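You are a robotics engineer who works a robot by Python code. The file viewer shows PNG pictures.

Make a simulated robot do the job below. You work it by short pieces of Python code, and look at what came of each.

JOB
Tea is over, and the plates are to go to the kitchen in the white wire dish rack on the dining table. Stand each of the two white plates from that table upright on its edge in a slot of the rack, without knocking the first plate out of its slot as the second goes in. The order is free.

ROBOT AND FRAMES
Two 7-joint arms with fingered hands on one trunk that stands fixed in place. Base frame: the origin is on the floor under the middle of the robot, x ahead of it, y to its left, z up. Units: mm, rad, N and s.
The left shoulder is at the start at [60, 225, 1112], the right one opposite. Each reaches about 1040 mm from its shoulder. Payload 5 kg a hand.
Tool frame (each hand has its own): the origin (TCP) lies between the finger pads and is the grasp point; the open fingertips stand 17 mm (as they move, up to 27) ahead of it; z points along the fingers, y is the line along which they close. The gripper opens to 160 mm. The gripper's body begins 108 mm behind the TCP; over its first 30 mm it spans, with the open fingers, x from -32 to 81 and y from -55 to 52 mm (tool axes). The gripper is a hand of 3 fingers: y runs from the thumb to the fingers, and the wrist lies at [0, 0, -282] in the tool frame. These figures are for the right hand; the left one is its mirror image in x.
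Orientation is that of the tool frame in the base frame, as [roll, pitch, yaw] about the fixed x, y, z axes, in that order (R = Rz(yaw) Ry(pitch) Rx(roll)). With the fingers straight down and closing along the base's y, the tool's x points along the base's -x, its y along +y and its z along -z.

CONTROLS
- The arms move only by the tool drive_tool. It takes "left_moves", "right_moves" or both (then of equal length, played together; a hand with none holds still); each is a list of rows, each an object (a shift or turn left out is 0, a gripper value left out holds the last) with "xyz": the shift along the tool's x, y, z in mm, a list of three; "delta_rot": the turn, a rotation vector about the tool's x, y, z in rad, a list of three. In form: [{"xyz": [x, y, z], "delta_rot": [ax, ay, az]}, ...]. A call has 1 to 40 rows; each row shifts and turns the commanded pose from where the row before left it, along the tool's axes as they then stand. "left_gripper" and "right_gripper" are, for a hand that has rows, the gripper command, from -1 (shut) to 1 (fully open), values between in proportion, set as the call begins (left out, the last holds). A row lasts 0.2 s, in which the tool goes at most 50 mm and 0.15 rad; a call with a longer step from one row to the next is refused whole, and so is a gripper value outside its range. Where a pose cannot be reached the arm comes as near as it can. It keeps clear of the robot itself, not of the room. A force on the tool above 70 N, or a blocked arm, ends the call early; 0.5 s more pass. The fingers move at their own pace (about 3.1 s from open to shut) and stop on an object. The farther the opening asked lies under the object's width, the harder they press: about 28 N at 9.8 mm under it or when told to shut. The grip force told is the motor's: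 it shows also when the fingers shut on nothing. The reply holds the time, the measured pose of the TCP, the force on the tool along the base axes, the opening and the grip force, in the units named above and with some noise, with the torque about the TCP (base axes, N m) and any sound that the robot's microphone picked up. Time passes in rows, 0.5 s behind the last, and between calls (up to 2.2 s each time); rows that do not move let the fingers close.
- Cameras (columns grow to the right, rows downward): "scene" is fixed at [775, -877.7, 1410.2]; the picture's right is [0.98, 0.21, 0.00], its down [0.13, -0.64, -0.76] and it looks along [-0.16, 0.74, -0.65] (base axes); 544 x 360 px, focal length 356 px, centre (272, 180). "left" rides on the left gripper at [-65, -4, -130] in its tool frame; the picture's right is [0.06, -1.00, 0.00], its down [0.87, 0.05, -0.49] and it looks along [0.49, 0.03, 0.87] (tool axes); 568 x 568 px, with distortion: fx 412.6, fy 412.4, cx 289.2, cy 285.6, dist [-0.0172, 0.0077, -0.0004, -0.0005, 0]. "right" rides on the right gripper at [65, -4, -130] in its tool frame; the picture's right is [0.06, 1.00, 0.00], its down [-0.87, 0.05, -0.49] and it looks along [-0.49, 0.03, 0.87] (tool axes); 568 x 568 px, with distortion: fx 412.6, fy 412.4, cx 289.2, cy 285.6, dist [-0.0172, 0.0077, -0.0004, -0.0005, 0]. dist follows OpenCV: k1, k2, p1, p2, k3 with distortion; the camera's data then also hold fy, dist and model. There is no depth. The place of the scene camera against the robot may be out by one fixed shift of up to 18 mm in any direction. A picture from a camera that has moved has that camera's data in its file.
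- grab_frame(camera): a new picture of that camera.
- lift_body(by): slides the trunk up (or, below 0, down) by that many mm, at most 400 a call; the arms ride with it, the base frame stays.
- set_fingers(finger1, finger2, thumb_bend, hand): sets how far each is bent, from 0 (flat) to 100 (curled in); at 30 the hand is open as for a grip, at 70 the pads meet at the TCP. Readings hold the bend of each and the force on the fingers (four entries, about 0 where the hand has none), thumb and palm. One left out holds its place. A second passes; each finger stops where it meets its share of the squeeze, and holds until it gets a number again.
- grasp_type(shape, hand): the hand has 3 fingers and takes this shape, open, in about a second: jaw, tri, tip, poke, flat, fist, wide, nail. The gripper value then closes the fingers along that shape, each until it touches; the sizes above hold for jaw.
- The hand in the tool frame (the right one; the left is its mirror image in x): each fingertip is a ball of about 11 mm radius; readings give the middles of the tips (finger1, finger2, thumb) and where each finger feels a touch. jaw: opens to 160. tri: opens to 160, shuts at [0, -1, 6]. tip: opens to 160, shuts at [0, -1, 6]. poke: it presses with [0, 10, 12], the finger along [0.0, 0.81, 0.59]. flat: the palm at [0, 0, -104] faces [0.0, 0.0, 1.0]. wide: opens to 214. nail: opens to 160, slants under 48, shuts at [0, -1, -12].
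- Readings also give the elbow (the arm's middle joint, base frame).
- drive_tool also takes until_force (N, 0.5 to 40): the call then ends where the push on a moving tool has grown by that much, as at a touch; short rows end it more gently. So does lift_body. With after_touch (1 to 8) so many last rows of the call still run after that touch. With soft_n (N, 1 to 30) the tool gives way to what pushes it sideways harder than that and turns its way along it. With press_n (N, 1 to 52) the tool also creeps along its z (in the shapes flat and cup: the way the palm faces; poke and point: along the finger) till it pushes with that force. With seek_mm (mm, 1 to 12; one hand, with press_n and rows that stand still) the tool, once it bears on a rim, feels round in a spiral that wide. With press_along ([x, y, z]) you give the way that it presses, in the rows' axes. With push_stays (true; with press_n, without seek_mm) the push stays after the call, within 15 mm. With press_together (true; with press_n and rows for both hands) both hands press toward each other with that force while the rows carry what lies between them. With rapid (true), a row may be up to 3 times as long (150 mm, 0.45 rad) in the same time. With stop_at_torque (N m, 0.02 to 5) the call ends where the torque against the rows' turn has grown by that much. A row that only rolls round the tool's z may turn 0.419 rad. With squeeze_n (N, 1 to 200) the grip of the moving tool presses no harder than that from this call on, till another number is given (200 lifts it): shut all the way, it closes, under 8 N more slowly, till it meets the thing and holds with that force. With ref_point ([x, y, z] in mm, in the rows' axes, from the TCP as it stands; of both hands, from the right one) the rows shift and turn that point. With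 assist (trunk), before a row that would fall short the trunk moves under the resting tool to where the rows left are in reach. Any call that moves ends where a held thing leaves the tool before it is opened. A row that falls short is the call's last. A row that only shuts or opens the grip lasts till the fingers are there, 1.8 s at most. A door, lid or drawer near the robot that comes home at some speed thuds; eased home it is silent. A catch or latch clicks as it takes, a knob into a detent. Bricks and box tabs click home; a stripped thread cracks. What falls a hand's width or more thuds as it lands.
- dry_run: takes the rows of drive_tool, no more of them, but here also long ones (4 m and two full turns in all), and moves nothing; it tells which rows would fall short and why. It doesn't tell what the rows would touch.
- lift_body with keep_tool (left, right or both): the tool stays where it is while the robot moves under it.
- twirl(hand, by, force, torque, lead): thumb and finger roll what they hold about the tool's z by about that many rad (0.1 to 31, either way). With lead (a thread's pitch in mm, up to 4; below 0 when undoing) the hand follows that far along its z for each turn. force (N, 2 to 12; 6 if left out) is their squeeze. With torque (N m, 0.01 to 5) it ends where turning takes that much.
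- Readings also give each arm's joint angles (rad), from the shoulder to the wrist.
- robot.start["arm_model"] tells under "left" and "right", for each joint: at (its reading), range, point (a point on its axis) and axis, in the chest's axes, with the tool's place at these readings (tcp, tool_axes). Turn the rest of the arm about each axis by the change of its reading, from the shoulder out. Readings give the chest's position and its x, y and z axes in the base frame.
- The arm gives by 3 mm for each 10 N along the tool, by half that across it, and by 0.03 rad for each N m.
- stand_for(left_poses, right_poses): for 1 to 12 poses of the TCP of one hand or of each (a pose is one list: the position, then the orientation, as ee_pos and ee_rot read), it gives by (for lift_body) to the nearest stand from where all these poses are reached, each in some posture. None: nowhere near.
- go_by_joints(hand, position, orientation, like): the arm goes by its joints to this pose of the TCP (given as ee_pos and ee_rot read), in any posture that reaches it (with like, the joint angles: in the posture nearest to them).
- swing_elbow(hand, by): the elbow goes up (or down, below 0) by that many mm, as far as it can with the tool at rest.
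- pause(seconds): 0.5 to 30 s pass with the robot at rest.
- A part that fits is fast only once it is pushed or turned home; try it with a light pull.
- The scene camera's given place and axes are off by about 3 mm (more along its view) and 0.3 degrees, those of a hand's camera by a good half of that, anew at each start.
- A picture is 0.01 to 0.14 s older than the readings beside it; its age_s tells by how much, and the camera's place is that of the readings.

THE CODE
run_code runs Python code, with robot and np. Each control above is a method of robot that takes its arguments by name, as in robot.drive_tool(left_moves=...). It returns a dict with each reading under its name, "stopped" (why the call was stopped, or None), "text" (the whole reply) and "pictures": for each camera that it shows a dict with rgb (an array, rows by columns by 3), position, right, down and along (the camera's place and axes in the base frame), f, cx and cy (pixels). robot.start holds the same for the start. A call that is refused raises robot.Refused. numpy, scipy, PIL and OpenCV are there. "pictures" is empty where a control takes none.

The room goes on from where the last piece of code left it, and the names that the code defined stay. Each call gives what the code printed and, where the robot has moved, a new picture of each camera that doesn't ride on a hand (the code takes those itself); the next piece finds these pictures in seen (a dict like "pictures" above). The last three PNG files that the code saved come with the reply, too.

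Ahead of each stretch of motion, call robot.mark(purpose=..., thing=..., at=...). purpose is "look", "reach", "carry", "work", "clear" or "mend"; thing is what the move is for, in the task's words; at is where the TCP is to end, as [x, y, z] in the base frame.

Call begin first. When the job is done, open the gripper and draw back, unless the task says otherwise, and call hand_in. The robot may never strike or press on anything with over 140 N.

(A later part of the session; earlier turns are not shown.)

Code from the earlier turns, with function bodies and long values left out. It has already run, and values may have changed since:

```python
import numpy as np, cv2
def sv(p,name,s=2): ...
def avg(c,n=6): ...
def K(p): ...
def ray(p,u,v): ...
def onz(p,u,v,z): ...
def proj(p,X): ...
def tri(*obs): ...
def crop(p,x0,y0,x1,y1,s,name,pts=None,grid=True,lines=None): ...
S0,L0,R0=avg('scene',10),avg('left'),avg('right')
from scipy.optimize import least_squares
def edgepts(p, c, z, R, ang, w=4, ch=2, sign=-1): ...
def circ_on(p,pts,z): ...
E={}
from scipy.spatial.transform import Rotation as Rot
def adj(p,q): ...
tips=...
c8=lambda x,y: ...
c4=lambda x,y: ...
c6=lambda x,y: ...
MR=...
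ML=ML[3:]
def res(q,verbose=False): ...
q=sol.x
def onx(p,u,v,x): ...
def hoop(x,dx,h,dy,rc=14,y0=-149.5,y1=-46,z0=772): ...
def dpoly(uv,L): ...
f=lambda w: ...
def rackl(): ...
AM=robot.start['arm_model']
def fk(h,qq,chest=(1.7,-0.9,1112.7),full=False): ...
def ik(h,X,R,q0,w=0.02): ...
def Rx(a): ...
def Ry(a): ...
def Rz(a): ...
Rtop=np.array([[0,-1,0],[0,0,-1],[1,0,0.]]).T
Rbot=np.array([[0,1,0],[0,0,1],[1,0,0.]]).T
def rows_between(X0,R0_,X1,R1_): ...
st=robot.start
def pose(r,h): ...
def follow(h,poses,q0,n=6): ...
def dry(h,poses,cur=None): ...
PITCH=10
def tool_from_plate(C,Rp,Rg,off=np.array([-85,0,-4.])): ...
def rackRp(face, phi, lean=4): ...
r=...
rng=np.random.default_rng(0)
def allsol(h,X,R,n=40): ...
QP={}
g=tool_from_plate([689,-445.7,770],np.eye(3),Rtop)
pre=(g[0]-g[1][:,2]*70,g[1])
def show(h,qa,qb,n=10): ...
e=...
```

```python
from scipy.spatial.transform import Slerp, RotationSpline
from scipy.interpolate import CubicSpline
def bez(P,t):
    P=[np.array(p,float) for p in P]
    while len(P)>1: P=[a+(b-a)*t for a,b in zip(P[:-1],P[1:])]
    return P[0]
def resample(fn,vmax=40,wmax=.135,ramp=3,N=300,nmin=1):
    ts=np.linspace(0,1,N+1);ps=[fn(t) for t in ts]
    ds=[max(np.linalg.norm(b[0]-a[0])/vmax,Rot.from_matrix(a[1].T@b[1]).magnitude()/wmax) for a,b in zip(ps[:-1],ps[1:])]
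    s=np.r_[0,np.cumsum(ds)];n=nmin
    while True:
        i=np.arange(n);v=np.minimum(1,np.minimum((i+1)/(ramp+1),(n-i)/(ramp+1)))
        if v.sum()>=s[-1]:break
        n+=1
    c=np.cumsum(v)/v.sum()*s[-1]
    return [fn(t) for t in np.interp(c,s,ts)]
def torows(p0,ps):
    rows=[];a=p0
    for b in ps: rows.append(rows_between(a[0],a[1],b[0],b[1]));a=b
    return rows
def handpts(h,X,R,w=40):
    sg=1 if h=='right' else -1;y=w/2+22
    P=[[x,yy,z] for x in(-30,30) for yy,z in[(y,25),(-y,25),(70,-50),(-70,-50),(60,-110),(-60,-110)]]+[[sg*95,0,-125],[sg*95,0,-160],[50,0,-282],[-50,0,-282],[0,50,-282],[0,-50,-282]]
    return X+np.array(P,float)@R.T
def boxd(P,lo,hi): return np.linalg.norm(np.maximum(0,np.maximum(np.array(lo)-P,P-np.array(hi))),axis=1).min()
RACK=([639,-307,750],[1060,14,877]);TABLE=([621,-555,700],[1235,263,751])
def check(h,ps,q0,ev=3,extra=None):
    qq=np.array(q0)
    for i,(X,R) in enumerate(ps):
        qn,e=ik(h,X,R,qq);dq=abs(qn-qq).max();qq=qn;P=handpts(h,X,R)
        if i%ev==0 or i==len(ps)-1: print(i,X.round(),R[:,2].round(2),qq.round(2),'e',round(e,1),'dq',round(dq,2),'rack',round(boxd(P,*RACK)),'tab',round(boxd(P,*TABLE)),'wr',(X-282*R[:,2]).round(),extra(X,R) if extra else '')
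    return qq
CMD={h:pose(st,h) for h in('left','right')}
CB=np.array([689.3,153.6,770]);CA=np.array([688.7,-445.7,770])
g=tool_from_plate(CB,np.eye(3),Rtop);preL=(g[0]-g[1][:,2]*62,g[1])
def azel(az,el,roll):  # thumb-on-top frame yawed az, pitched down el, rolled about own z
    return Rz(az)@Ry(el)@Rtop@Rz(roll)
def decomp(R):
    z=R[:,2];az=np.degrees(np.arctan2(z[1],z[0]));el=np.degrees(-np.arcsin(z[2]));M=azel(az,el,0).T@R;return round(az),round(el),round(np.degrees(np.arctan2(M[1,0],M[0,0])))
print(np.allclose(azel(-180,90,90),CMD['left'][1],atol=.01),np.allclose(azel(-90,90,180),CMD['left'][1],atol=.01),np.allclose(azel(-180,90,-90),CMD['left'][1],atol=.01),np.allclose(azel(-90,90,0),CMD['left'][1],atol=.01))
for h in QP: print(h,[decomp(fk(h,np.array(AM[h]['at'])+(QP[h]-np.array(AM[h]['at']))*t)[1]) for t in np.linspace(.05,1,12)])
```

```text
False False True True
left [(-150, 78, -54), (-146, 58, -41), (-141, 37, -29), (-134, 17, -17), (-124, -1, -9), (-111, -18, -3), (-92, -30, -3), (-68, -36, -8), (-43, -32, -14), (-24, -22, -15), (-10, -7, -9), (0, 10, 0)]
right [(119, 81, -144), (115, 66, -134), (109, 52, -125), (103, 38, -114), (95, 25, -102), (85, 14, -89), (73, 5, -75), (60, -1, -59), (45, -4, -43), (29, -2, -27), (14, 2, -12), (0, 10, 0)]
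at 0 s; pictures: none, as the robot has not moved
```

```python
def mkpath(Xs,As,R0_=None):
    def fn(t):
        R=azel(*bez(As,t))
        if R0_ is not None:
            c=Rot.from_matrix(azel(*As[0]).T@R0_).as_rotvec();R=R@Rot.from_rotvec(c*(1-t)).as_matrix()
        return bez(Xs,t),R
    return fn
fn=mkpath([CMD['left'][0],[600,90,980],[500,100,820],preL[0]],[(-90,90,0),(-100,25,0),(-70,-5,0),(0,10,0)],CMD['left'][1])
ps=resample(fn,vmax=35,wmax=.12);print(len(ps),preL[0])
qL=check('left',ps,AM['left']['at'],2)
rows=torows(CMD['left'],ps);print(robot.dry_run(left_moves=rows)['text'])
```

```text
26 [543.242 153.6   776.766]
0 [ 676.  120. 1030.] [-0.   -0.03 -1.  ] [-0.34  0.75 -0.14  1.27 -0.64  1.44  1.47] e 0.0 dq 0.02 rack 144 tab 253 wr [ 676.  128. 1312.] 
2 [ 666.  116. 1022.] [-0.   -0.17 -0.99] [-0.24  0.7  -0.08  1.35 -0.51  1.34  1.42] e 0.0 dq 0.08 rack 140 tab 239 wr [ 667.  165. 1300.] 
4 [ 648.  111. 1007.] [-0.01 -0.39 -0.92] [-0.07  0.65  0.04  1.48 -0.29  1.2   1.29] e 0.0 dq 0.11 rack 132 tab 216 wr [ 651.  222. 1266.] 
6 [627. 107. 986.] [-0.01 -0.59 -0.8 ] [ 0.13  0.64  0.16  1.61 -0.05  1.08  1.11] e 0.0 dq 0.12 rack 122 tab 190 wr [ 630.  274. 1213.] 
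8 [605. 104. 960.] [ 0.03 -0.76 -0.65] [0.35 0.67 0.29 1.74 0.2  0.97 0.9 ] e 0.0 dq 0.12 rack 105 tab 161 wr [ 598.  318. 1144.] 
10 [583. 104. 930.] [ 0.12 -0.87 -0.48] [0.6  0.76 0.44 1.89 0.45 0.85 0.65] e 0.0 dq 0.13 rack 96 tab 130 wr [ 550.  349. 1065.] 
12 [562. 106. 896.] [ 0.27 -0.91 -0.32] [0.87 0.92 0.61 2.03 0.71 0.67 0.37] e 0.0 dq 0.15 rack 90 tab 101 wr [486. 362. 986.] 
14 [547. 111. 864.] [ 0.46 -0.87 -0.2 ] [1.18 1.19 0.82 2.16 0.97 0.4  0.06] e 0.0 dq 0.16 rack 99 tab 78 wr [418. 356. 921.] 
16 [537. 119. 836.] [ 0.64 -0.75 -0.14] [ 1.55  1.67  1.05  2.26  0.98 -0.08 -0.03] e 0.0 dq 0.26 rack 117 tab 63 wr [356. 331. 874.] 
18 [533. 127. 814.] [ 0.8  -0.59 -0.11] [ 1.82  2.05  1.05  2.33  0.73 -0.36  0.04] e 0.0 dq 0.17 rack 123 tab 57 wr [307. 293. 844.] 
20 [534. 137. 796.] [ 0.91 -0.39 -0.11] [ 1.81  2.05  0.87  2.38 -0.26 -0.53  1.02] e 0.1 dq 0.42 rack 122 tab 57 wr [276. 246. 829.] 
22 [538. 146. 784.] [ 0.98 -0.17 -0.14] [ 1.68  2.05  0.74  2.38 -0.5  -1.    1.47] e 0.0 dq 0.26 rack 123 tab 59 wr [263. 194. 824.] 
24 [542. 152. 778.] [ 0.99 -0.03 -0.17] [ 1.53  2.05  0.71  2.37 -0.44 -1.36  1.68] e 0.0 dq 0.15 rack 126 tab 60 wr [264. 160. 825.] 
25 [543. 154. 777.] [ 0.98  0.   -0.17] [ 1.5   2.05  0.7   2.37 -0.42 -1.44  1.72] e 0.0 dq 0.08 rack 127 tab 60 wr [266. 154. 826.] 
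every row is in reach
left fingertips at the last pose, as now bent (base frame): [[533.0, 168.0, 686.0], [533.0, 138.0, 686.0], [564.0, 153.0, 866.0]]
at 0 s; pictures: scene
```

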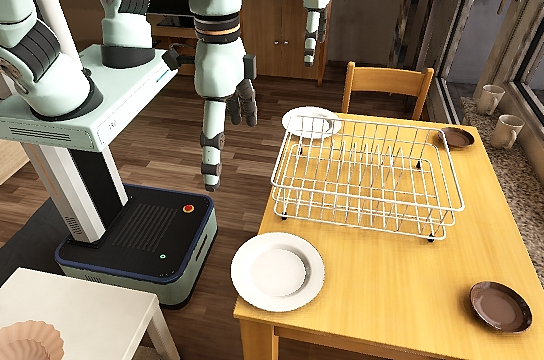

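```python
for Xs,As in [([[560,60,950],[500,20,900]],[(-130,20,-20),(-70,-55,0)]),([[540,40,930],[510,20,950]],[(-140,20,-25),(-60,-60,-10)]),([[570,70,950],[540,50,920]],[(-135,20,-25),(-65,-60,-10)])]:
    fn=mkpath([CMD['left'][0]]+Xs+[preL[0]],[(-130,90,-40)]+As+[(0,10,0)],CMD['left'][1])
    ps=resample(fn,vmax=35,wmax=.13);print(len(ps))
    qL=check('left',ps,AM['left']['at'],4)
```

```text
31
0 [ 675.  119. 1029.] [-0.02 -0.02 -1.  ] [-0.34  0.76 -0.15  1.24 -0.65  1.48  1.45] e 0.0 dq 0.03 rack 142 tab 252 wr [ 681.  126. 1311.] 
4 [ 638.  100. 1003.] [-0.26 -0.34 -0.9 ] [-0.12  0.82 -0.    1.2  -0.46  1.65  1.14] e 0.0 dq 0.08 rack 117 tab 208 wr [ 711.  195. 1258.] 
8 [598.  80. 971.] [-0.38 -0.71 -0.59] [ 0.16  0.91  0.16  1.3  -0.16  1.68  0.9 ] e 0.0 dq 0.09 rack 84 tab 165 wr [ 706.  280. 1138.] 
12 [565.  67. 939.] [-0.22 -0.96 -0.19] [0.45 0.99 0.3  1.57 0.24 1.49 0.61] e 0.0 dq 0.1 rack 71 tab 128 wr [626. 337. 992.] 
16 [541.  65. 904.] [ 0.15 -0.98  0.13] [0.78 1.17 0.45 1.86 0.63 1.26 0.12] e 0.0 dq 0.14 rack 75 tab 100 wr [498. 341. 867.] 
20 [530.  80. 864.] [ 0.56 -0.79  0.26] [ 1.1   1.45  0.57  2.07  1.01  1.05 -0.55] e 0.0 dq 0.18 rack 84 tab 91 wr [372. 301. 792.] 
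24 [531. 110. 822.] [ 0.88 -0.45  0.15] [ 1.34  1.71  0.59  2.24  1.48  1.07 -1.38] e 0.0 dq 0.22 rack 108 tab 58 wr [283. 236. 779.] 
28 [541. 146. 784.] [ 0.99 -0.07 -0.11] [ 1.41  1.93  0.65  2.35  1.82  1.44 -2.09] e 0.0 dq 0.13 rack 123 tab 58 wr [261. 166. 815.] 
30 [543. 154. 777.] [ 0.98  0.   -0.17] [ 1.41  1.99  0.68  2.37  1.87  1.54 -2.2 ] e 0.0 dq 0.04 rack 127 tab 60 wr [266. 154. 826.] 
32
0 [ 675.  119. 1029.] [-0.02 -0.02 -1.  ] [-0.34  0.76 -0.15  1.25 -0.65  1.47  1.45] e 0.0 dq 0.03 rack 141 tab 251 wr [ 681.  125. 1311.] 
4 [ 634.   95. 1000.] [-0.27 -0.32 -0.91] [-0.13  0.83 -0.    1.2  -0.47  1.66  1.15] e 0.0 dq 0.08 rack 112 tab 204 wr [ 710.  186. 1256.] 
8 [592.  72. 972.] [-0.42 -0.69 -0.59] [ 0.12  0.92  0.14  1.28 -0.19  1.73  0.93] e 0.0 dq 0.08 rack 82 tab 165 wr [ 711.  265. 1139.] 
12 [561.  59. 948.] [-0.27 -0.94 -0.19] [0.4  0.99 0.27 1.55 0.21 1.55 0.7 ] e 0.0 dq 0.11 rack 77 tab 138 wr [ 636.  325. 1003.] 
16 [541.  58. 923.] [ 0.1  -0.99  0.13] [0.7  1.12 0.41 1.85 0.63 1.33 0.24] e 0.0 dq 0.13 rack 79 tab 117 wr [512. 336. 886.] 
20 [532.  71. 892.] [ 0.5  -0.82  0.29] [ 1.01  1.37  0.53  2.07  0.99  1.16 -0.41] e 0.0 dq 0.18 rack 78 tab 105 wr [390. 301. 811.] 
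24 [532.  99. 849.] [ 0.83 -0.51  0.23] [ 1.24  1.64  0.57  2.23  1.37  1.15 -1.19] e 0.0 dq 0.2 rack 104 tab 76 wr [298. 242. 784.] 
28 [539. 138. 797.] [ 0.99 -0.13 -0.04] [ 1.35  1.86  0.61  2.34  1.73  1.44 -1.95] e 0.0 dq 0.17 rack 120 tab 55 wr [260. 175. 807.] 
31 [543. 154. 777.] [ 0.98  0.   -0.17] [ 1.36  1.94  0.67  2.37  1.84  1.61 -2.18] e 0.0 dq 0.04 rack 127 tab 60 wr [266. 154. 826.] 
32
0 [ 676.  119. 1029.] [-0.02 -0.02 -1.  ] [-0.34  0.76 -0.15  1.24 -0.65  1.48  1.45] e 0.0 dq 0.03 rack 142 tab 252 wr [ 681.  126. 1311.] 
4 [ 643.  104. 1004.] [-0.26 -0.33 -0.91] [-0.12  0.84 -0.01  1.16 -0.48  1.69  1.14] e 0.0 dq 0.08 rack 119 tab 209 wr [ 718.  197. 1260.] 
8 [609.  89. 976.] [-0.4  -0.69 -0.59] [ 0.14  0.94  0.13  1.2  -0.22  1.79  0.92] e 0.0 dq 0.08 rack 93 tab 169 wr [ 723.  285. 1143.] 
12 [583.  80. 948.] [-0.25 -0.95 -0.19] [0.41 1.01 0.26 1.45 0.17 1.63 0.7 ] e 0.0 dq 0.1 rack 71 tab 133 wr [ 654.  348. 1002.] 
16 [563.  80. 917.] [ 0.11 -0.99  0.14] [0.7  1.14 0.39 1.75 0.57 1.41 0.27] e 0.0 dq 0.13 rack 66 tab 99 wr [533. 358. 879.] 
20 [551.  91. 881.] [ 0.5  -0.81  0.29] [ 0.99  1.36  0.51  1.99  0.93  1.22 -0.34] e 0.0 dq 0.17 rack 75 tab 82 wr [409. 321. 799.] 
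24 [544. 113. 838.] [ 0.83 -0.51  0.22] [ 1.23  1.61  0.56  2.18  1.35  1.17 -1.12] e 0.0 dq 0.21 rack 99 tab 60 wr [310. 257. 775.] 
28 [543. 142. 793.] [ 0.99 -0.14 -0.04] [ 1.33  1.84  0.61  2.33  1.74  1.46 -1.92] e 0.0 dq 0.19 rack 120 tab 51 wr [264. 180. 805.] 
31 [543. 154. 777.] [ 0.98  0.   -0.17] [ 1.34  1.93  0.66  2.37  1.84  1.63 -2.17] e 0.0 dq 0.04 rack 127 tab 60 wr [266. 154. 826.]
at 0 s; pictures: none, as the robot has not moved
```

```python
def rep(r,h):
    print('stopped',r['stopped'],'t',r['time_s'])
    for k in['ee_pos','contact_force','wrist_torque','width','finger_force','finger forces','fingertips','joint angles','elbow']: print(' ',k,r[h+'_'+k])
    X,R=pose(r,h);print('  azel',decomp(R),'cmd err',(X-CMD[h][0]).round(1),Rot.from_matrix(R@CMD[h][1].T).as_rotvec().round(3),'chest',r['chest position'])
    for k in r:
        if 'sound' in k or 'touch' in k or 'heard' in k: print(' ',k,r[k])
def run(h,ps,grip=None,**kw):
    global last
    rows=torows(CMD[h],ps);a={h+'_moves':rows}
    if grip is not None:a[h+'_gripper']=grip
    r=robot.drive_tool(**a,**kw);CMD[h]=ps[-1];last=r;rep(r,h)
    if r['stopped']:CMD[h]=pose(r,h)
    return r
fn=mkpath([CMD['left'][0],[545,45,935],[510,30,940],preL[0]],[(-130,90,-40),(-140,20,-25),(-60,-60,-10),(0,10,0)],CMD['left'][1])
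ps=resample(fn,vmax=35,wmax=.13)
d=robot.dry_run(left_moves=torows(CMD['left'],ps));print(d['text'])
assert 'every row is in reach' in d['text']
robot.mark(purpose='reach',thing='left white plate',at=[float(v) for v in preL[0]])
r=run('left',ps,grip=-0.65)
print(r['text'])
L2=avg('left',4);sv(L2,'a.png',2)
```

```text
every row is in reach
left fingertips at the last pose, as now bent (base frame): [[533.0, 169.0, 686.0], [533.0, 139.0, 686.0], [564.0, 154.0, 867.0]]
stopped None t 6.9
  ee_pos [542.4, 153.2, 776.7]
  contact_force [-0.5, 0.5, -0.4]
  wrist_torque [0.0, 0.01, -0.02]
  width 28.9
  finger_force 0.1
  finger forces [0.0, 0.0, 0.1, 0.0, 0.1, 0.1]
  fingertips [[-16.0, 25.1, 6.0], [14.9, 25.8, 5.7], [0.3, -26.4, 5.0]]
  joint angles [1.295, 1.897, 0.648, 2.37, 1.824, 1.686, -2.155]
  elbow [183.6, 497.8, 843.5]
  azel (0, 10, 0) cmd err [-0.8 -0.4 -0.1] [-0.    -0.    -0.002] chest [1.5, -0.7, 1112.7]
time_s: 6.9
left_ee_pos: [542.4, 153.2, 776.7]
left_ee_rot: [-1.745, 0.0, -1.573]
left_contact_force: [-0.5, 0.5, -0.4]
left_wrist_torque: [0.0, 0.01, -0.02]
left_width: 28.9
left_finger_force: 0.1
left_shape: jaw
left_bend: [63.0, 63.0, 63.0]
left_finger forces: [0.0, 0.0, 0.1, 0.0, 0.1, 0.1]
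left_fingertips: [[-16.0, 25.1, 6.0], [14.9, 25.8, 5.7], [0.3, -26.4, 5.0]]
left_joint angles: [1.295, 1.897, 0.648, 2.37, 1.824, 1.686, -2.155]
left_elbow: [183.6, 497.8, 843.5]
right_ee_pos: [598.8, -422.8, 1058.9]
right_ee_rot: [3.141, -0.001, -3.141]
right_contact_force: [-0.6, 0.6, 0.0]
right_wrist_torque: [-0.01, 0.0, 0.01]
right_width: 160.2
right_finger_force: 0.0
right_shape: jaw
right_bend: [30.0, 30.0, 30.0]
right_finger forces: [0.1, 0.1, 0.1, 0.1, 0.0, 0.0]
right_fingertips: [[15.1, 90.1, 7.1], [-15.3, 90.1, 6.9], [0.0, -92.2, 5.6]]
right_joint angles: [0.101, 0.428, -0.136, 1.447, -0.714, 1.429, -2.103]
right_elbow: [260.7, -368.8, 1432.1]
left joints allow a turn about the tool's z of: [0.873, -5.236]
trunk travel left (down, up): [-500.0, 90.0]
chest position: [1.5, -0.7, 1112.7]
chest axes: [[1.0, 0.0, 0.0001], [0.0, 1.0, -0.0001], [-0.0001, 0.0001, 1.0]]
at 7 s; pictures: scene, a.png
```

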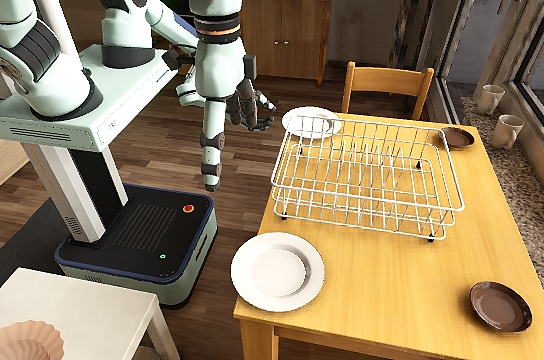

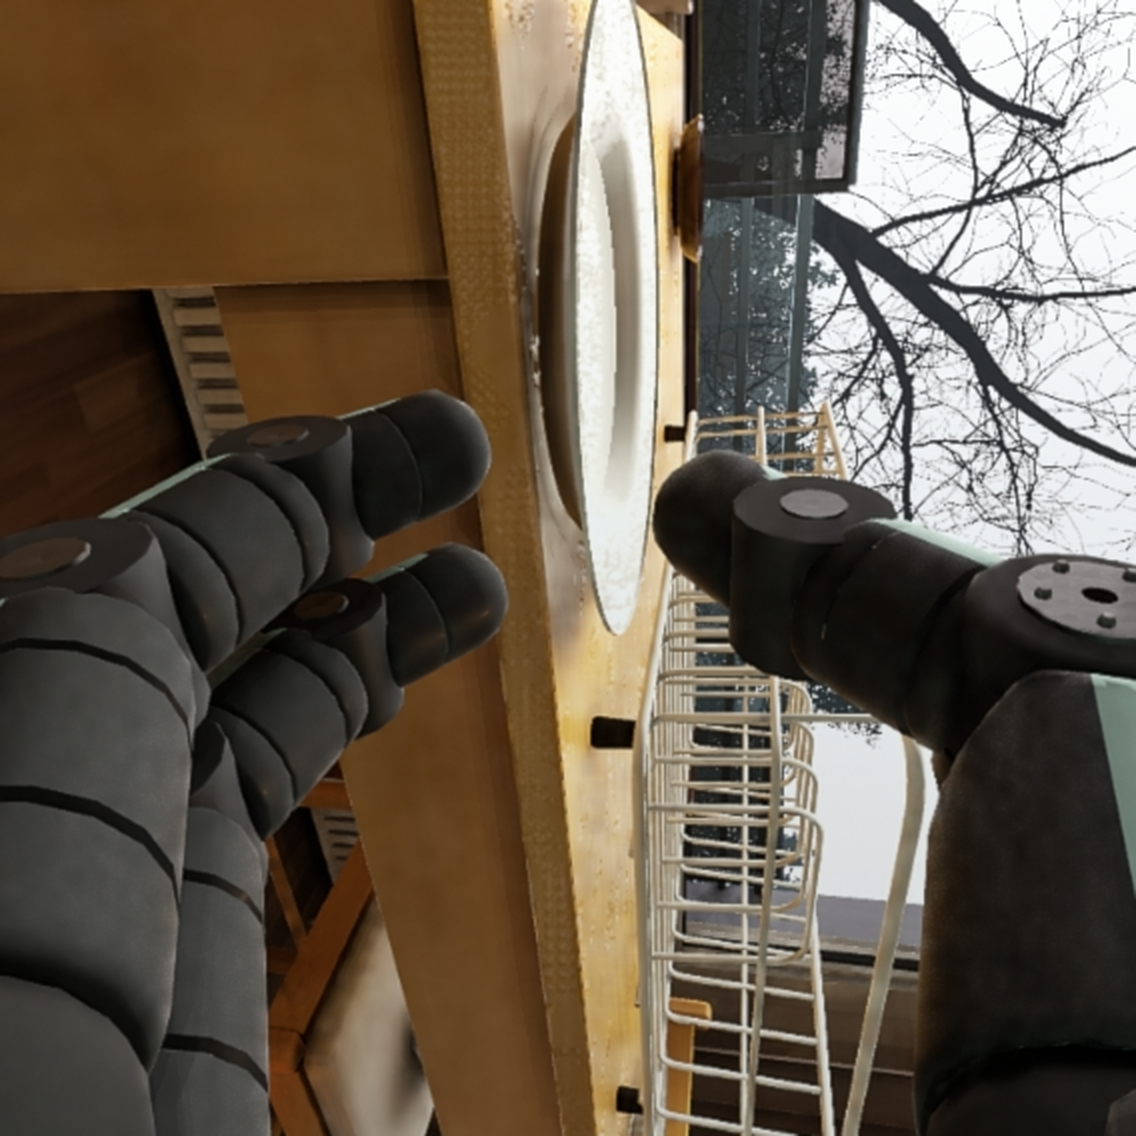

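```python
Xl,Rl=pose(last,'left')
def totool(p,X,R):
    p=dict(p);p['position']=R.T@(p['position']-X)
    for k in['right','down','along']:p[k]=R.T@p[k]
    return p
Lt=totool(L2,Xl,Rl);print(Lt['position'],Lt['along'])
for nm,uv,x in[('f1 dist',(278,435),-29),('f1 mid',(45,558),-30),('f2 dist',(322,603),2),('th dist',(813,503),-13),('th mid',(1100,596),-15),('f1 tip',(443,440),-16),('th tip',(706,503),0),('f2tip',(464,588),15)]:
    print(nm,onx(Lt,uv[0]/2-.25,uv[1]/2-.25,x).round(1))
def circ(c,R,z,n=90): a=np.linspace(0,2*np.pi,n);return np.c_[c[0]+R*np.cos(a),c[1]+R*np.sin(a),np.full(n,z)]
lines=[proj(L2,circ(CB,98.7,770)),proj(L2,circ(CB,59.5,756)),proj(L2,[[621.5,y,751] for y in np.linspace(-100,262,30)])]
crop(L2,200,0,400,330,5,'a.png',lines=lines,pts=proj(Lt,last['left_fingertips']))
crop(L2,200,0,400,330,5,'b.png')
S2=avg('scene',6);crop(S2,205,70,345,150,10,'c.png')
```

```text
[ -65.924   -2.734 -127.55 ] [0.491 0.031 0.871]
f1 dist [-29.   41.4 -19. ]
f1 mid [-30.   53.2 -55.3]
f2 dist [  2.   43.6 -12.9]
th dist [-13.  -34.  -16.7]
th mid [-15. -58. -49.]
f1 tip [-16.   24.6  11.2]
th tip [  0.  -22.4  13.1]
f2tip [15. 25. 12.]
at 7 s; pictures: a.png, b.png, c.png
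```

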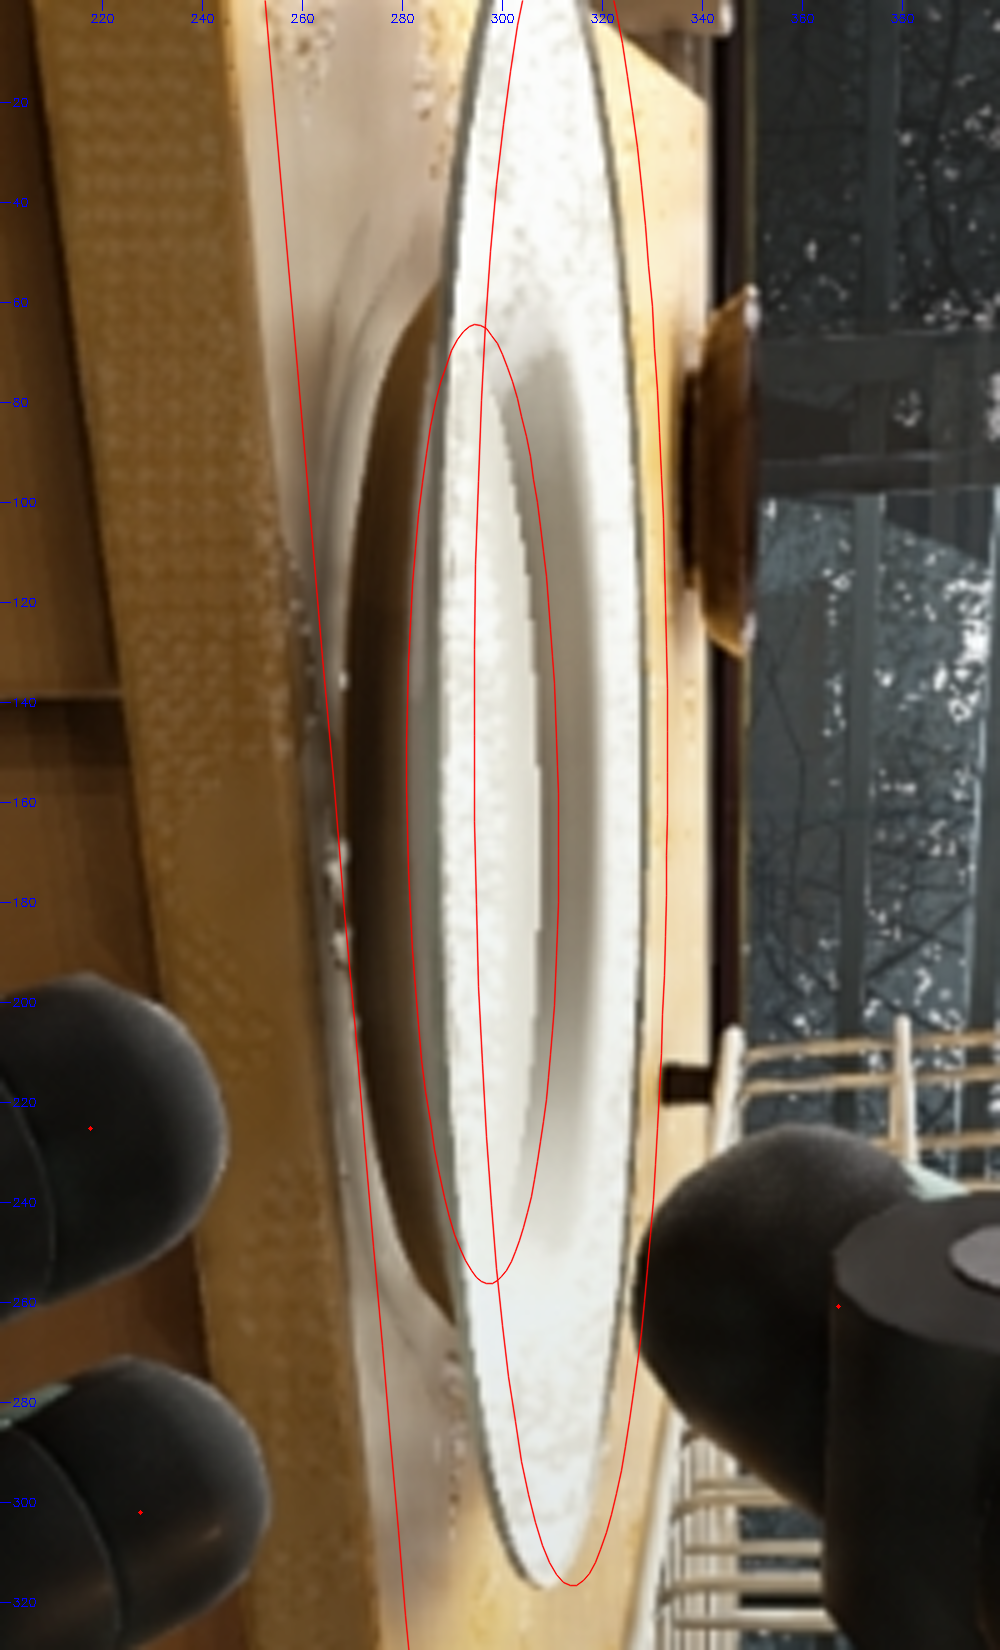

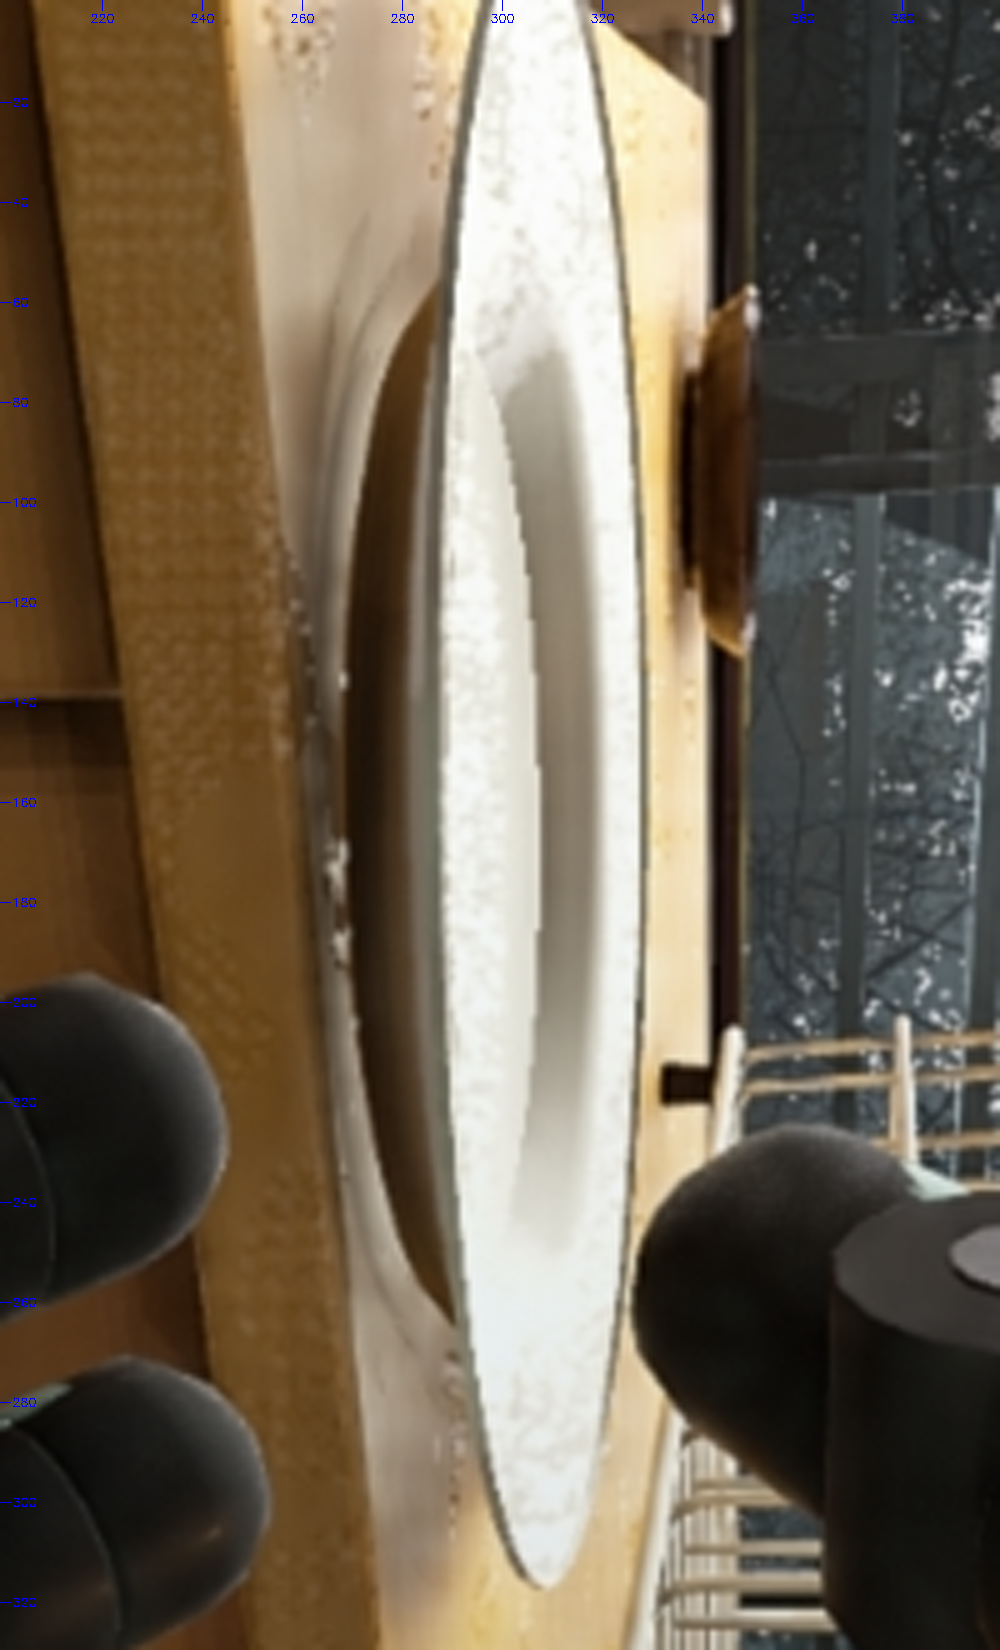

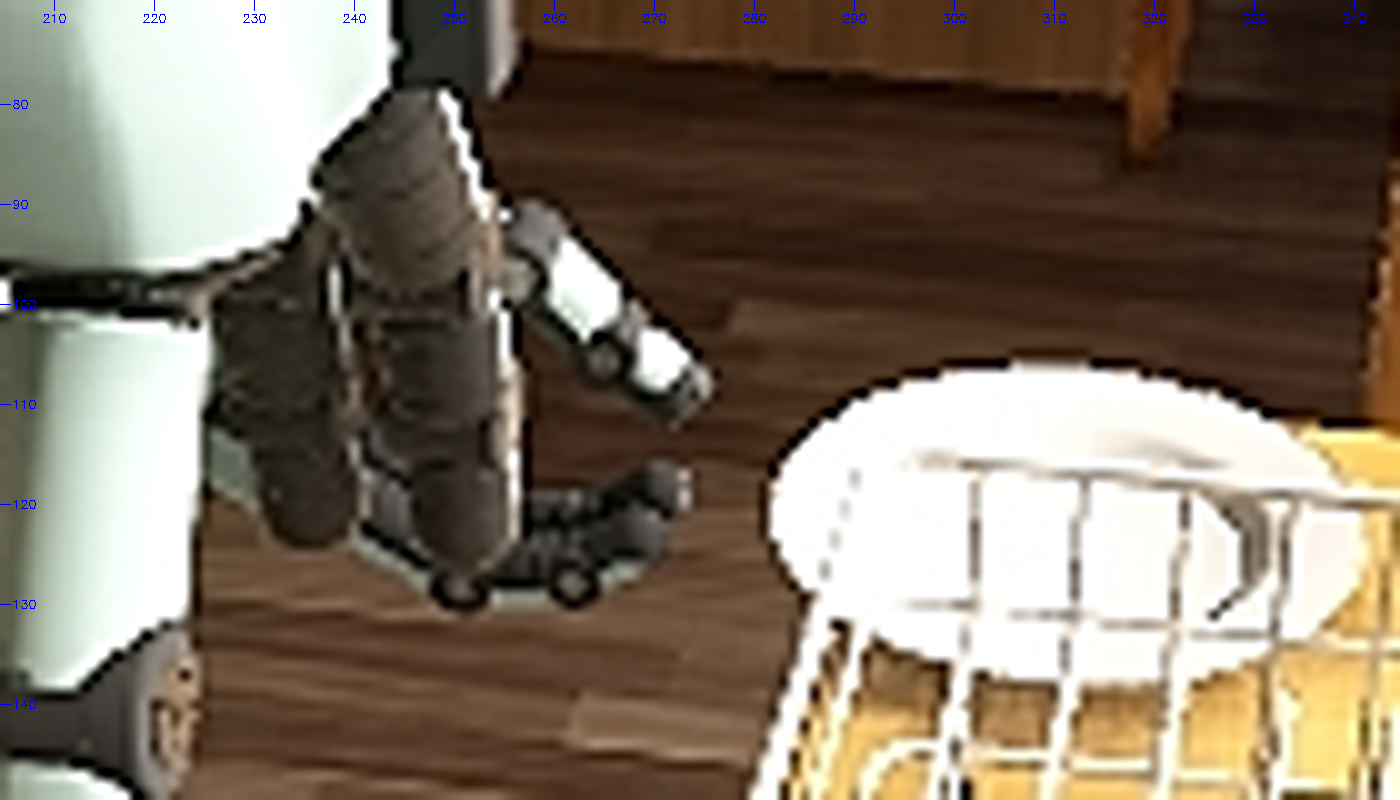

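```python
def adjt(p,XR,m):
    X,R=XR;return adj(p,np.r_[R@m[:3],R@m[3:6]])
XL0,XR0=pose(st,'left'),pose(st,'right');XL2=(Xl,Rl)
c5=lambda x,y:(200+(x+.5)/5-.5,(y+.5)/5-.5)
rimL2=[c5(*a) for a in [(489,2),(466,130),(450,320),(441,560),(439,780),(443,1000),(455,1250),(478,1430),(510,1545),(543,1588),(580,1530),(612,1420),(640,1150),(647,900),(645,650),(634,380),(615,140),(590,2)]]
tabL2=[c5(*a) for a in [(226,10),(248,200),(283,560),(322,1000),(352,1350),(377,1620)]]
tabL0=[(345,189.5),(430,185),(153,200)];tabR0=[(159.2,142.3),(340,155.3),(567,167)]
rackL2=[]
def res2(q,verbose=False):
    S=adj(S0,q[:6]);Rr=adjt(R0,XR0,q[6:12]);L=adjt(L0,XL0,q[12:18]);Lb=adj(adjt(L2,XL2,q[12:18]),q[27:33]);r=[]
    for X,uv in tips: r+=list((proj(S,X)[0]-uv)/.9)
    zr,Rp=q[18],q[19];xe,zt=q[25:27]
    for k,p,c,sg in[('RA',Rr,q[20:22],.4),('SA',S,q[20:22],2),('LB',L,q[22:24],.4),('SB',S,q[22:24],4)]:
        X=np.array([onz(p,u,v,zr) for u,v in E[k][::3]]);r+=list((np.hypot(*(X[:,:2]-c).T)-Rp-(q[24] if k[0]=='S' else 0))/sg)
    C=proj(Lb,circ(q[22:24],Rp,zr,200));e1=[dpoly(np.array(uv),C)/.6 for uv in rimL2];r+=e1
    C=proj(Lb,[[xe,y,zt] for y in np.linspace(-100,300,30)]);e2=[dpoly(np.array(uv),C)/1. for uv in tabL2];r+=e2
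    e3=[(onz(L,*uv,zt)[0]-xe)/1 for uv in tabL0]+[(onz(Rr,*uv,zt)[0]-xe)/1 for uv in tabR0];r+=e3
    if verbose:print(np.round(e1,1),np.round(e2,1),np.round(e3,1))
    for M,p in[(MR,Rr),(ML,L)]:
        for a,b in M:
            o1,r1=ray(S,*a);o2,r2=ray(p,*b);n=np.cross(r1,r2);n/=np.linalg.norm(n);r.append((o1-o2)@n/2)
            if verbose: print(tri((S,*a),(p,*b)))
    r+=list(q[:3]/12)+list(q[3:6]/.004)+list(q[6:9]/1.5)+list(q[9:12]/.003)+list(q[12:15]/1.5)+list(q[15:18]/.003)+[(q[24]-.7)/.7]+list(q[27:30]/.3)+list(q[30:33]/.001)
    return np.array(r)
q0=np.r_[q[:6],np.zeros(12),767,99.3,q[20:25],621.5,749,np.zeros(6)]
sol=least_squares(res2,q0,loss='soft_l1',x_scale=np.r_[[1,1,1,.001,.001,.001]*3,np.ones(9),[1,1,1,.001,.001,.001]]);q2=sol.x
print(q2[:6],q2[6:12],q2[12:18],q2[18:27],q2[27:],sep='\n');res2(q2,True)
print(np.sqrt(np.diag(np.linalg.inv(sol.jac.T@sol.jac)))[18:27])
MT={'right':q2[6:12],'left':q2[12:18]}
S1,R1,L1=adj(S0,q2[:6]),adjt(R0,XR0,MT['right']),adjt(L0,XL0,MT['left']);L2c=adj(adjt(L2,XL2,MT['left']),q2[27:33])
cB=q2[22:24]
# profile: foot edge and well edges
for nm,uv,rs in[('foot near',c5(345,780),[56,58,60,62,64]),('underside kink',c5(407,780),[66,70,74]),('floor far',c5(540,860),[59.5]),('rim inner far',c5(601,800),[68,70,72]),('edge lower',c5(432,780),[99.3])]:
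    o,d=ray(L2c,*uv)
    for Rr_ in rs:
        a=d[:2]@d[:2];b=2*d[:2]@(o[:2]-cB);c=(o[:2]-cB)@(o[:2]-cB)-Rr_**2;t=(-b+(1 if 'far' in nm else -1)*np.sqrt(b*b-4*a*c))/2/a;print(nm,Rr_,(o+t*d).round(1))
```

```text
[ -4.401 -12.552   0.314  -0.006  -0.001  -0.003]
[ 0.246 -0.579  0.375  0.001  0.     0.003]
[ 0.245  0.125 -0.251 -0.    -0.004 -0.003]
[ 767.038   99.415  689.305 -446.503  689.429  154.008    0.708  621.309  747.912]
[-0.062 -0.061  0.102 -0.    -0.    -0.   ]
[0.1 0.4 0.3 0.9 0.8 0.2 1.4 1.5 0.2 0.9 1.4 1.2 1.1 0.1 0.8 0.9 0.2 0.1] [0.9 0.  0.5 0.3 0.1 0. ] [-0.2 -0.5  0.6 -0.   2.  -1. ]
(array([ 621.5, -555.4,  747.5]), [np.float64(0.2), np.float64(0.2)])
(array([ 945.7, -148.9,  769.5]), [np.float64(0.4), np.float64(0.4)])
(array([ 916.1, -149.1,  769.8]), [np.float64(0.3), np.float64(0.3)])
(array([ 885.9, -149.3,  769.5]), [np.float64(0.3), np.float64(0.3)])
(array([ 855.4, -149.5,  769.8]), [np.float64(0.2), np.float64(0.2)])
(array([1049.1, -151.2,  770.4]), [np.float64(0.7), np.float64(0.7)])
(array([ 997. , -151.1,  771.6]), [np.float64(0.5), np.float64(0.5)])
(array([1027.6, -152.1,  771. ]), [np.float64(0.3), np.float64(0.3)])
(array([171.7, 134.7, 255.4]), [np.float64(0.6), np.float64(0.6)])
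(array([ 171.9, -135.5,  256.6]), [np.float64(0.1), np.float64(0.1)])
[1.039 0.319 1.099 1.437 1.064 0.935 0.385 1.039 1.115]
foot near 56 [636.6 172.6 748.8]
foot near 58 [634.6 173.  749.3]
foot near 60 [632.7 173.4 749.7]
foot near 62 [630.7 173.8 750.2]
foot near 64 [628.7 174.3 750.7]
underside kink 66 [626.7 174.5 757.6]
underside kink 70 [622.8 175.4 758.4]
underside kink 74 [618.8 176.2 759.2]
floor far 59.5 [746.2 136.2 753.4]
rim inner far 68 [756.6 143.1 762.2]
rim inner far 70 [758.5 142.7 762. ]
rim inner far 72 [760.5 142.3 761.8]
edge lower 99.3 [594.  181.5 766.6]
at 7 s; pictures: none, as the robot has not moved
```

```python
def line(p0,p1):
    rv=Rot.from_matrix(p0[1].T@p1[1]).as_rotvec()
    return lambda t:(p0[0]+(np.array(p1[0],float)-p0[0])*t,p0[1]@Rot.from_rotvec(rv*t).as_matrix())
gL=(np.array([605.3,154.2,762.9]),azel(0,10,0))
robot.mark(purpose='reach',thing='left white plate',at=[float(v) for v in gL[0]])
ps=resample(line(CMD['left'],gL),vmax=14,ramp=2);print(len(ps))
r=run('left',ps)
L3=avg('left',2);sv(L3,'a.png',2)
if not r['stopped'] and np.linalg.norm(r['left_contact_force'])<3:
    r=run('left',[CMD['left']]*2,grip=-1)
    print(r['text'][-900:])
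    L4=avg('left',3);sv(L4,'b.png',2)
```

```text
7
stopped None t 8.7
  ee_pos [604.9, 153.4, 761.7]
  contact_force [-0.4, 0.1, -0.7]
  wrist_torque [-0.02, 0.02, -0.02]
  width 28.9
  finger_force 0.0
  finger forces [0.1, 0.1, 0.0, 0.0, 0.1, 0.1]
  fingertips [[-16.0, 25.1, 6.0], [14.9, 25.8, 5.7], [0.3, -26.4, 5.0]]
  joint angles [1.121, 1.824, 0.712, 2.211, 1.941, 1.679, -1.998]
  elbow [250.0, 491.8, 876.8]
  azel (0, 10, 0) cmd err [-0.4 -0.8 -1.2] [ 0.    -0.002  0.001] chest [0.5, -0.2, 1114.0]
stopped None t 10.8
  ee_pos [605.7, 153.5, 762.4]
  contact_force [0.4, -1.1, 2.3]
  wrist_torque [0.02, 0.09, -0.01]
  width 4.1
  finger_force 27.9
  finger forces [10.2, 11.6, 0.0, 0.0, 24.1, 0.1]
  fingertips [[-15.3, 5.5, 5.2], [15.1, 6.7, 5.1], [0.5, -13.3, 3.4]]
  joint angles [1.121, 1.82, 0.712, 2.215, 1.944, 1.679, -2.0]
  elbow [250.3, 493.0, 880.2]
  azel (0, 10, 0) cmd err [ 0.4 -0.7 -0.5] [ 0.002 -0.    -0.   ] chest [0.5, -0.3, 1114.0]
  left_touch [[-14.5, -1.1, 4.6], [15.3, -1.1, 6.9], [0.3, -5.5, 2.7]]
[-14.5, -1.1, 4.6], [15.3, -1.1, 6.9], [0.3, -5.5, 2.7]]
left_joint angles: [1.121, 1.82, 0.712, 2.215, 1.944, 1.679, -2.0]
left_elbow: [250.3, 493.0, 880.2]
right_ee_pos: [598.8, -423.2, 1058.7]
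right_ee_rot: [3.141, -0.001, 3.14]
right_contact_force: [-0.2, 0.4, 0.3]
right_mean force: [0.03, 0.01, 0.01]
right_wrist_torque: [-0.01, -0.02, 0.01]
right_width: 160.2
right_finger_force: 0.0
right_shape: jaw
right_bend: [30.0, 30.0, 30.0]
right_finger forces: [0.0, 0.0, 0.1, 0.1, 0.1, 0.0]
right_fingertips: [[15.1, 90.1, 7.1], [-15.3, 90.1, 6.9], [0.0, -92.2, 5.6]]
right_joint angles: [0.103, 0.428, -0.136, 1.449, -0.714, 1.426, -2.101]
right_elbow: [261.1, -369.3, 1430.4]
left joints allow a turn about the tool's z of: [2.618, -5.061]
trunk travel left (down, up): [-500.0, 90.0]
chest position: [0.5, -0.3, 1114.0]
chest axes: [[1.0, -0.0002, 0.0], [0.0002, 1.0, 0.0001], [0.0, -0.0001, 1.0]]
at 11 s; pictures: scene, a.png, b.png
```

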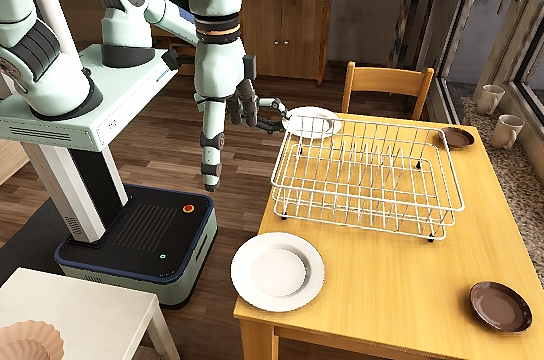

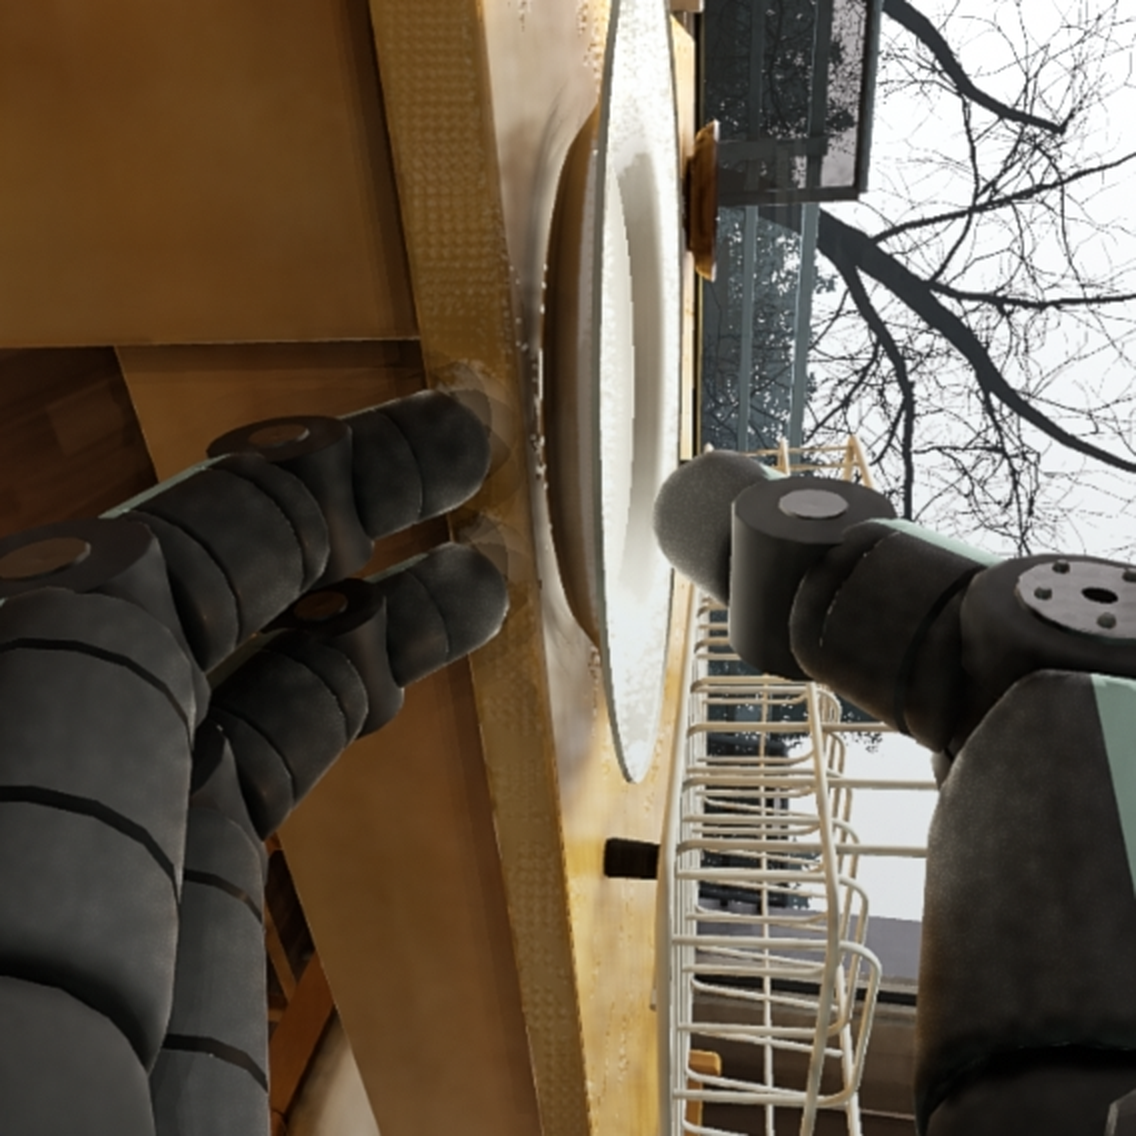

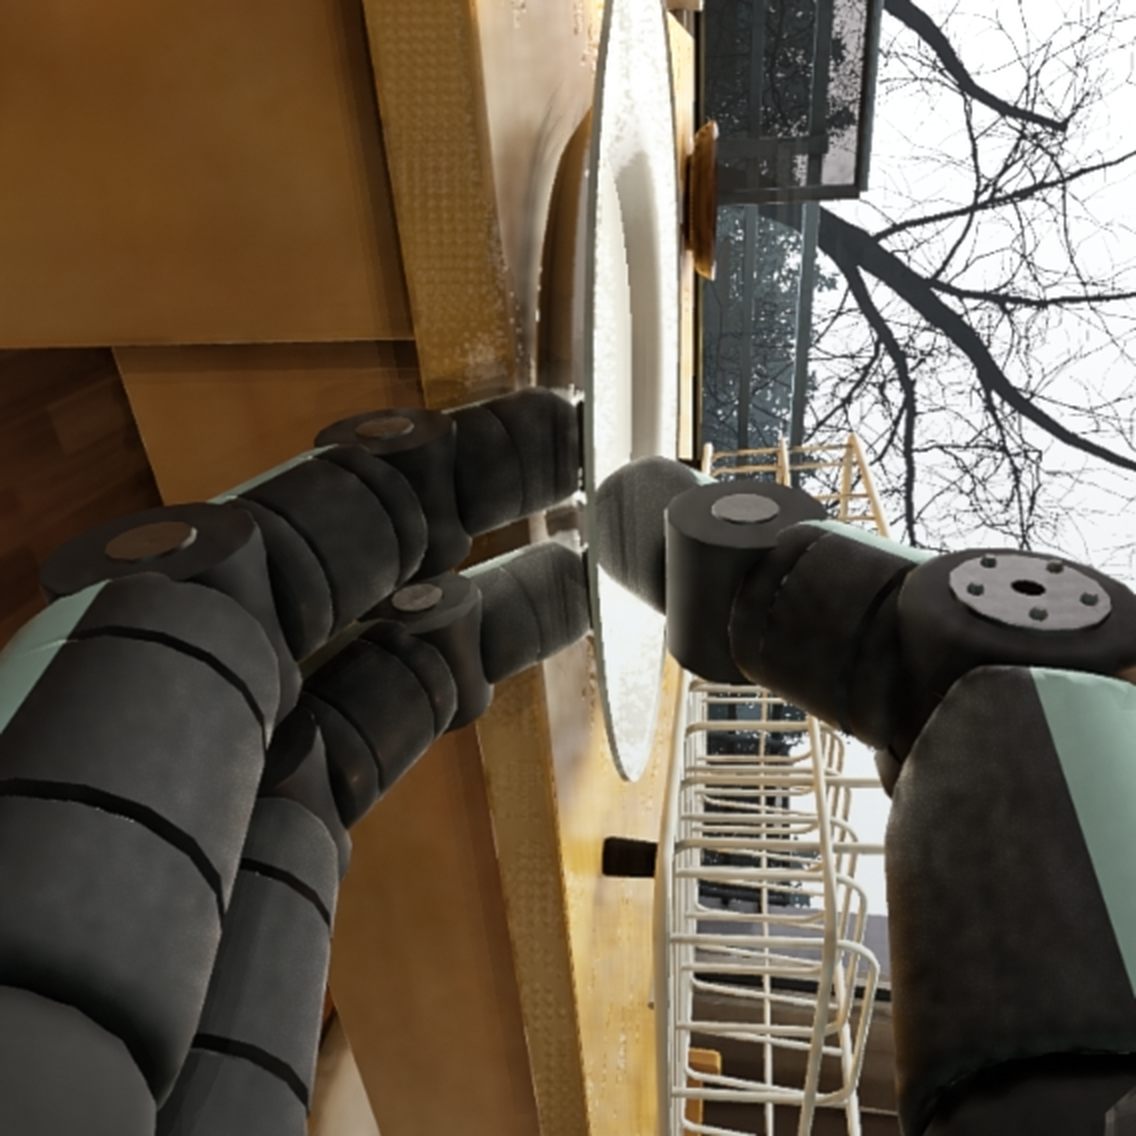

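```python
upL=(np.array([603,154.2,805.]),azel(0,0,0))
robot.mark(purpose='carry',thing='left white plate',at=[float(v) for v in upL[0]])
ps=resample(line(CMD['left'],upL),vmax=8,wmax=.04,ramp=2);print(len(ps))
r=run('left',ps+[ps[-1]]*2);print(r.get('left_mean force'))
L5=avg('left',3);sv(L5,'a.png',2);XL5=pose(r,'left')
S5=avg('scene',3);crop(S5,235,70,375,160,8,'b.png')
```

```text
8
stopped None t 12.8
  ee_pos [602.8, 153.6, 805.2]
  contact_force [0.8, 0.5, -1.8]
  wrist_torque [0.01, 0.18, -0.02]
  width 3.3
  finger_force 27.7
  finger forces [12.3, 13.8, 0.1, 0.1, 23.4, 0.0]
  fingertips [[-14.9, 7.3, 5.1], [15.3, 6.4, 5.4], [0.3, -14.2, 3.3]]
  joint angles [1.154, 1.845, 0.702, 2.211, 1.735, 1.676, -1.981]
  elbow [237.6, 493.7, 867.5]
  azel (0, 0, 0) cmd err [-0.2 -0.6  0.2] [ 0.002 -0.002 -0.002] chest [1.4, 0.6, 1111.8]
  left_touch [[-14.0, -0.3, 7.2], [12.5, 1.1, 10.5], [-0.4, -4.6, 2.0]]
[0.03, 0.05, -2.68]
at 13 s; pictures: scene, a.png, b.png
```

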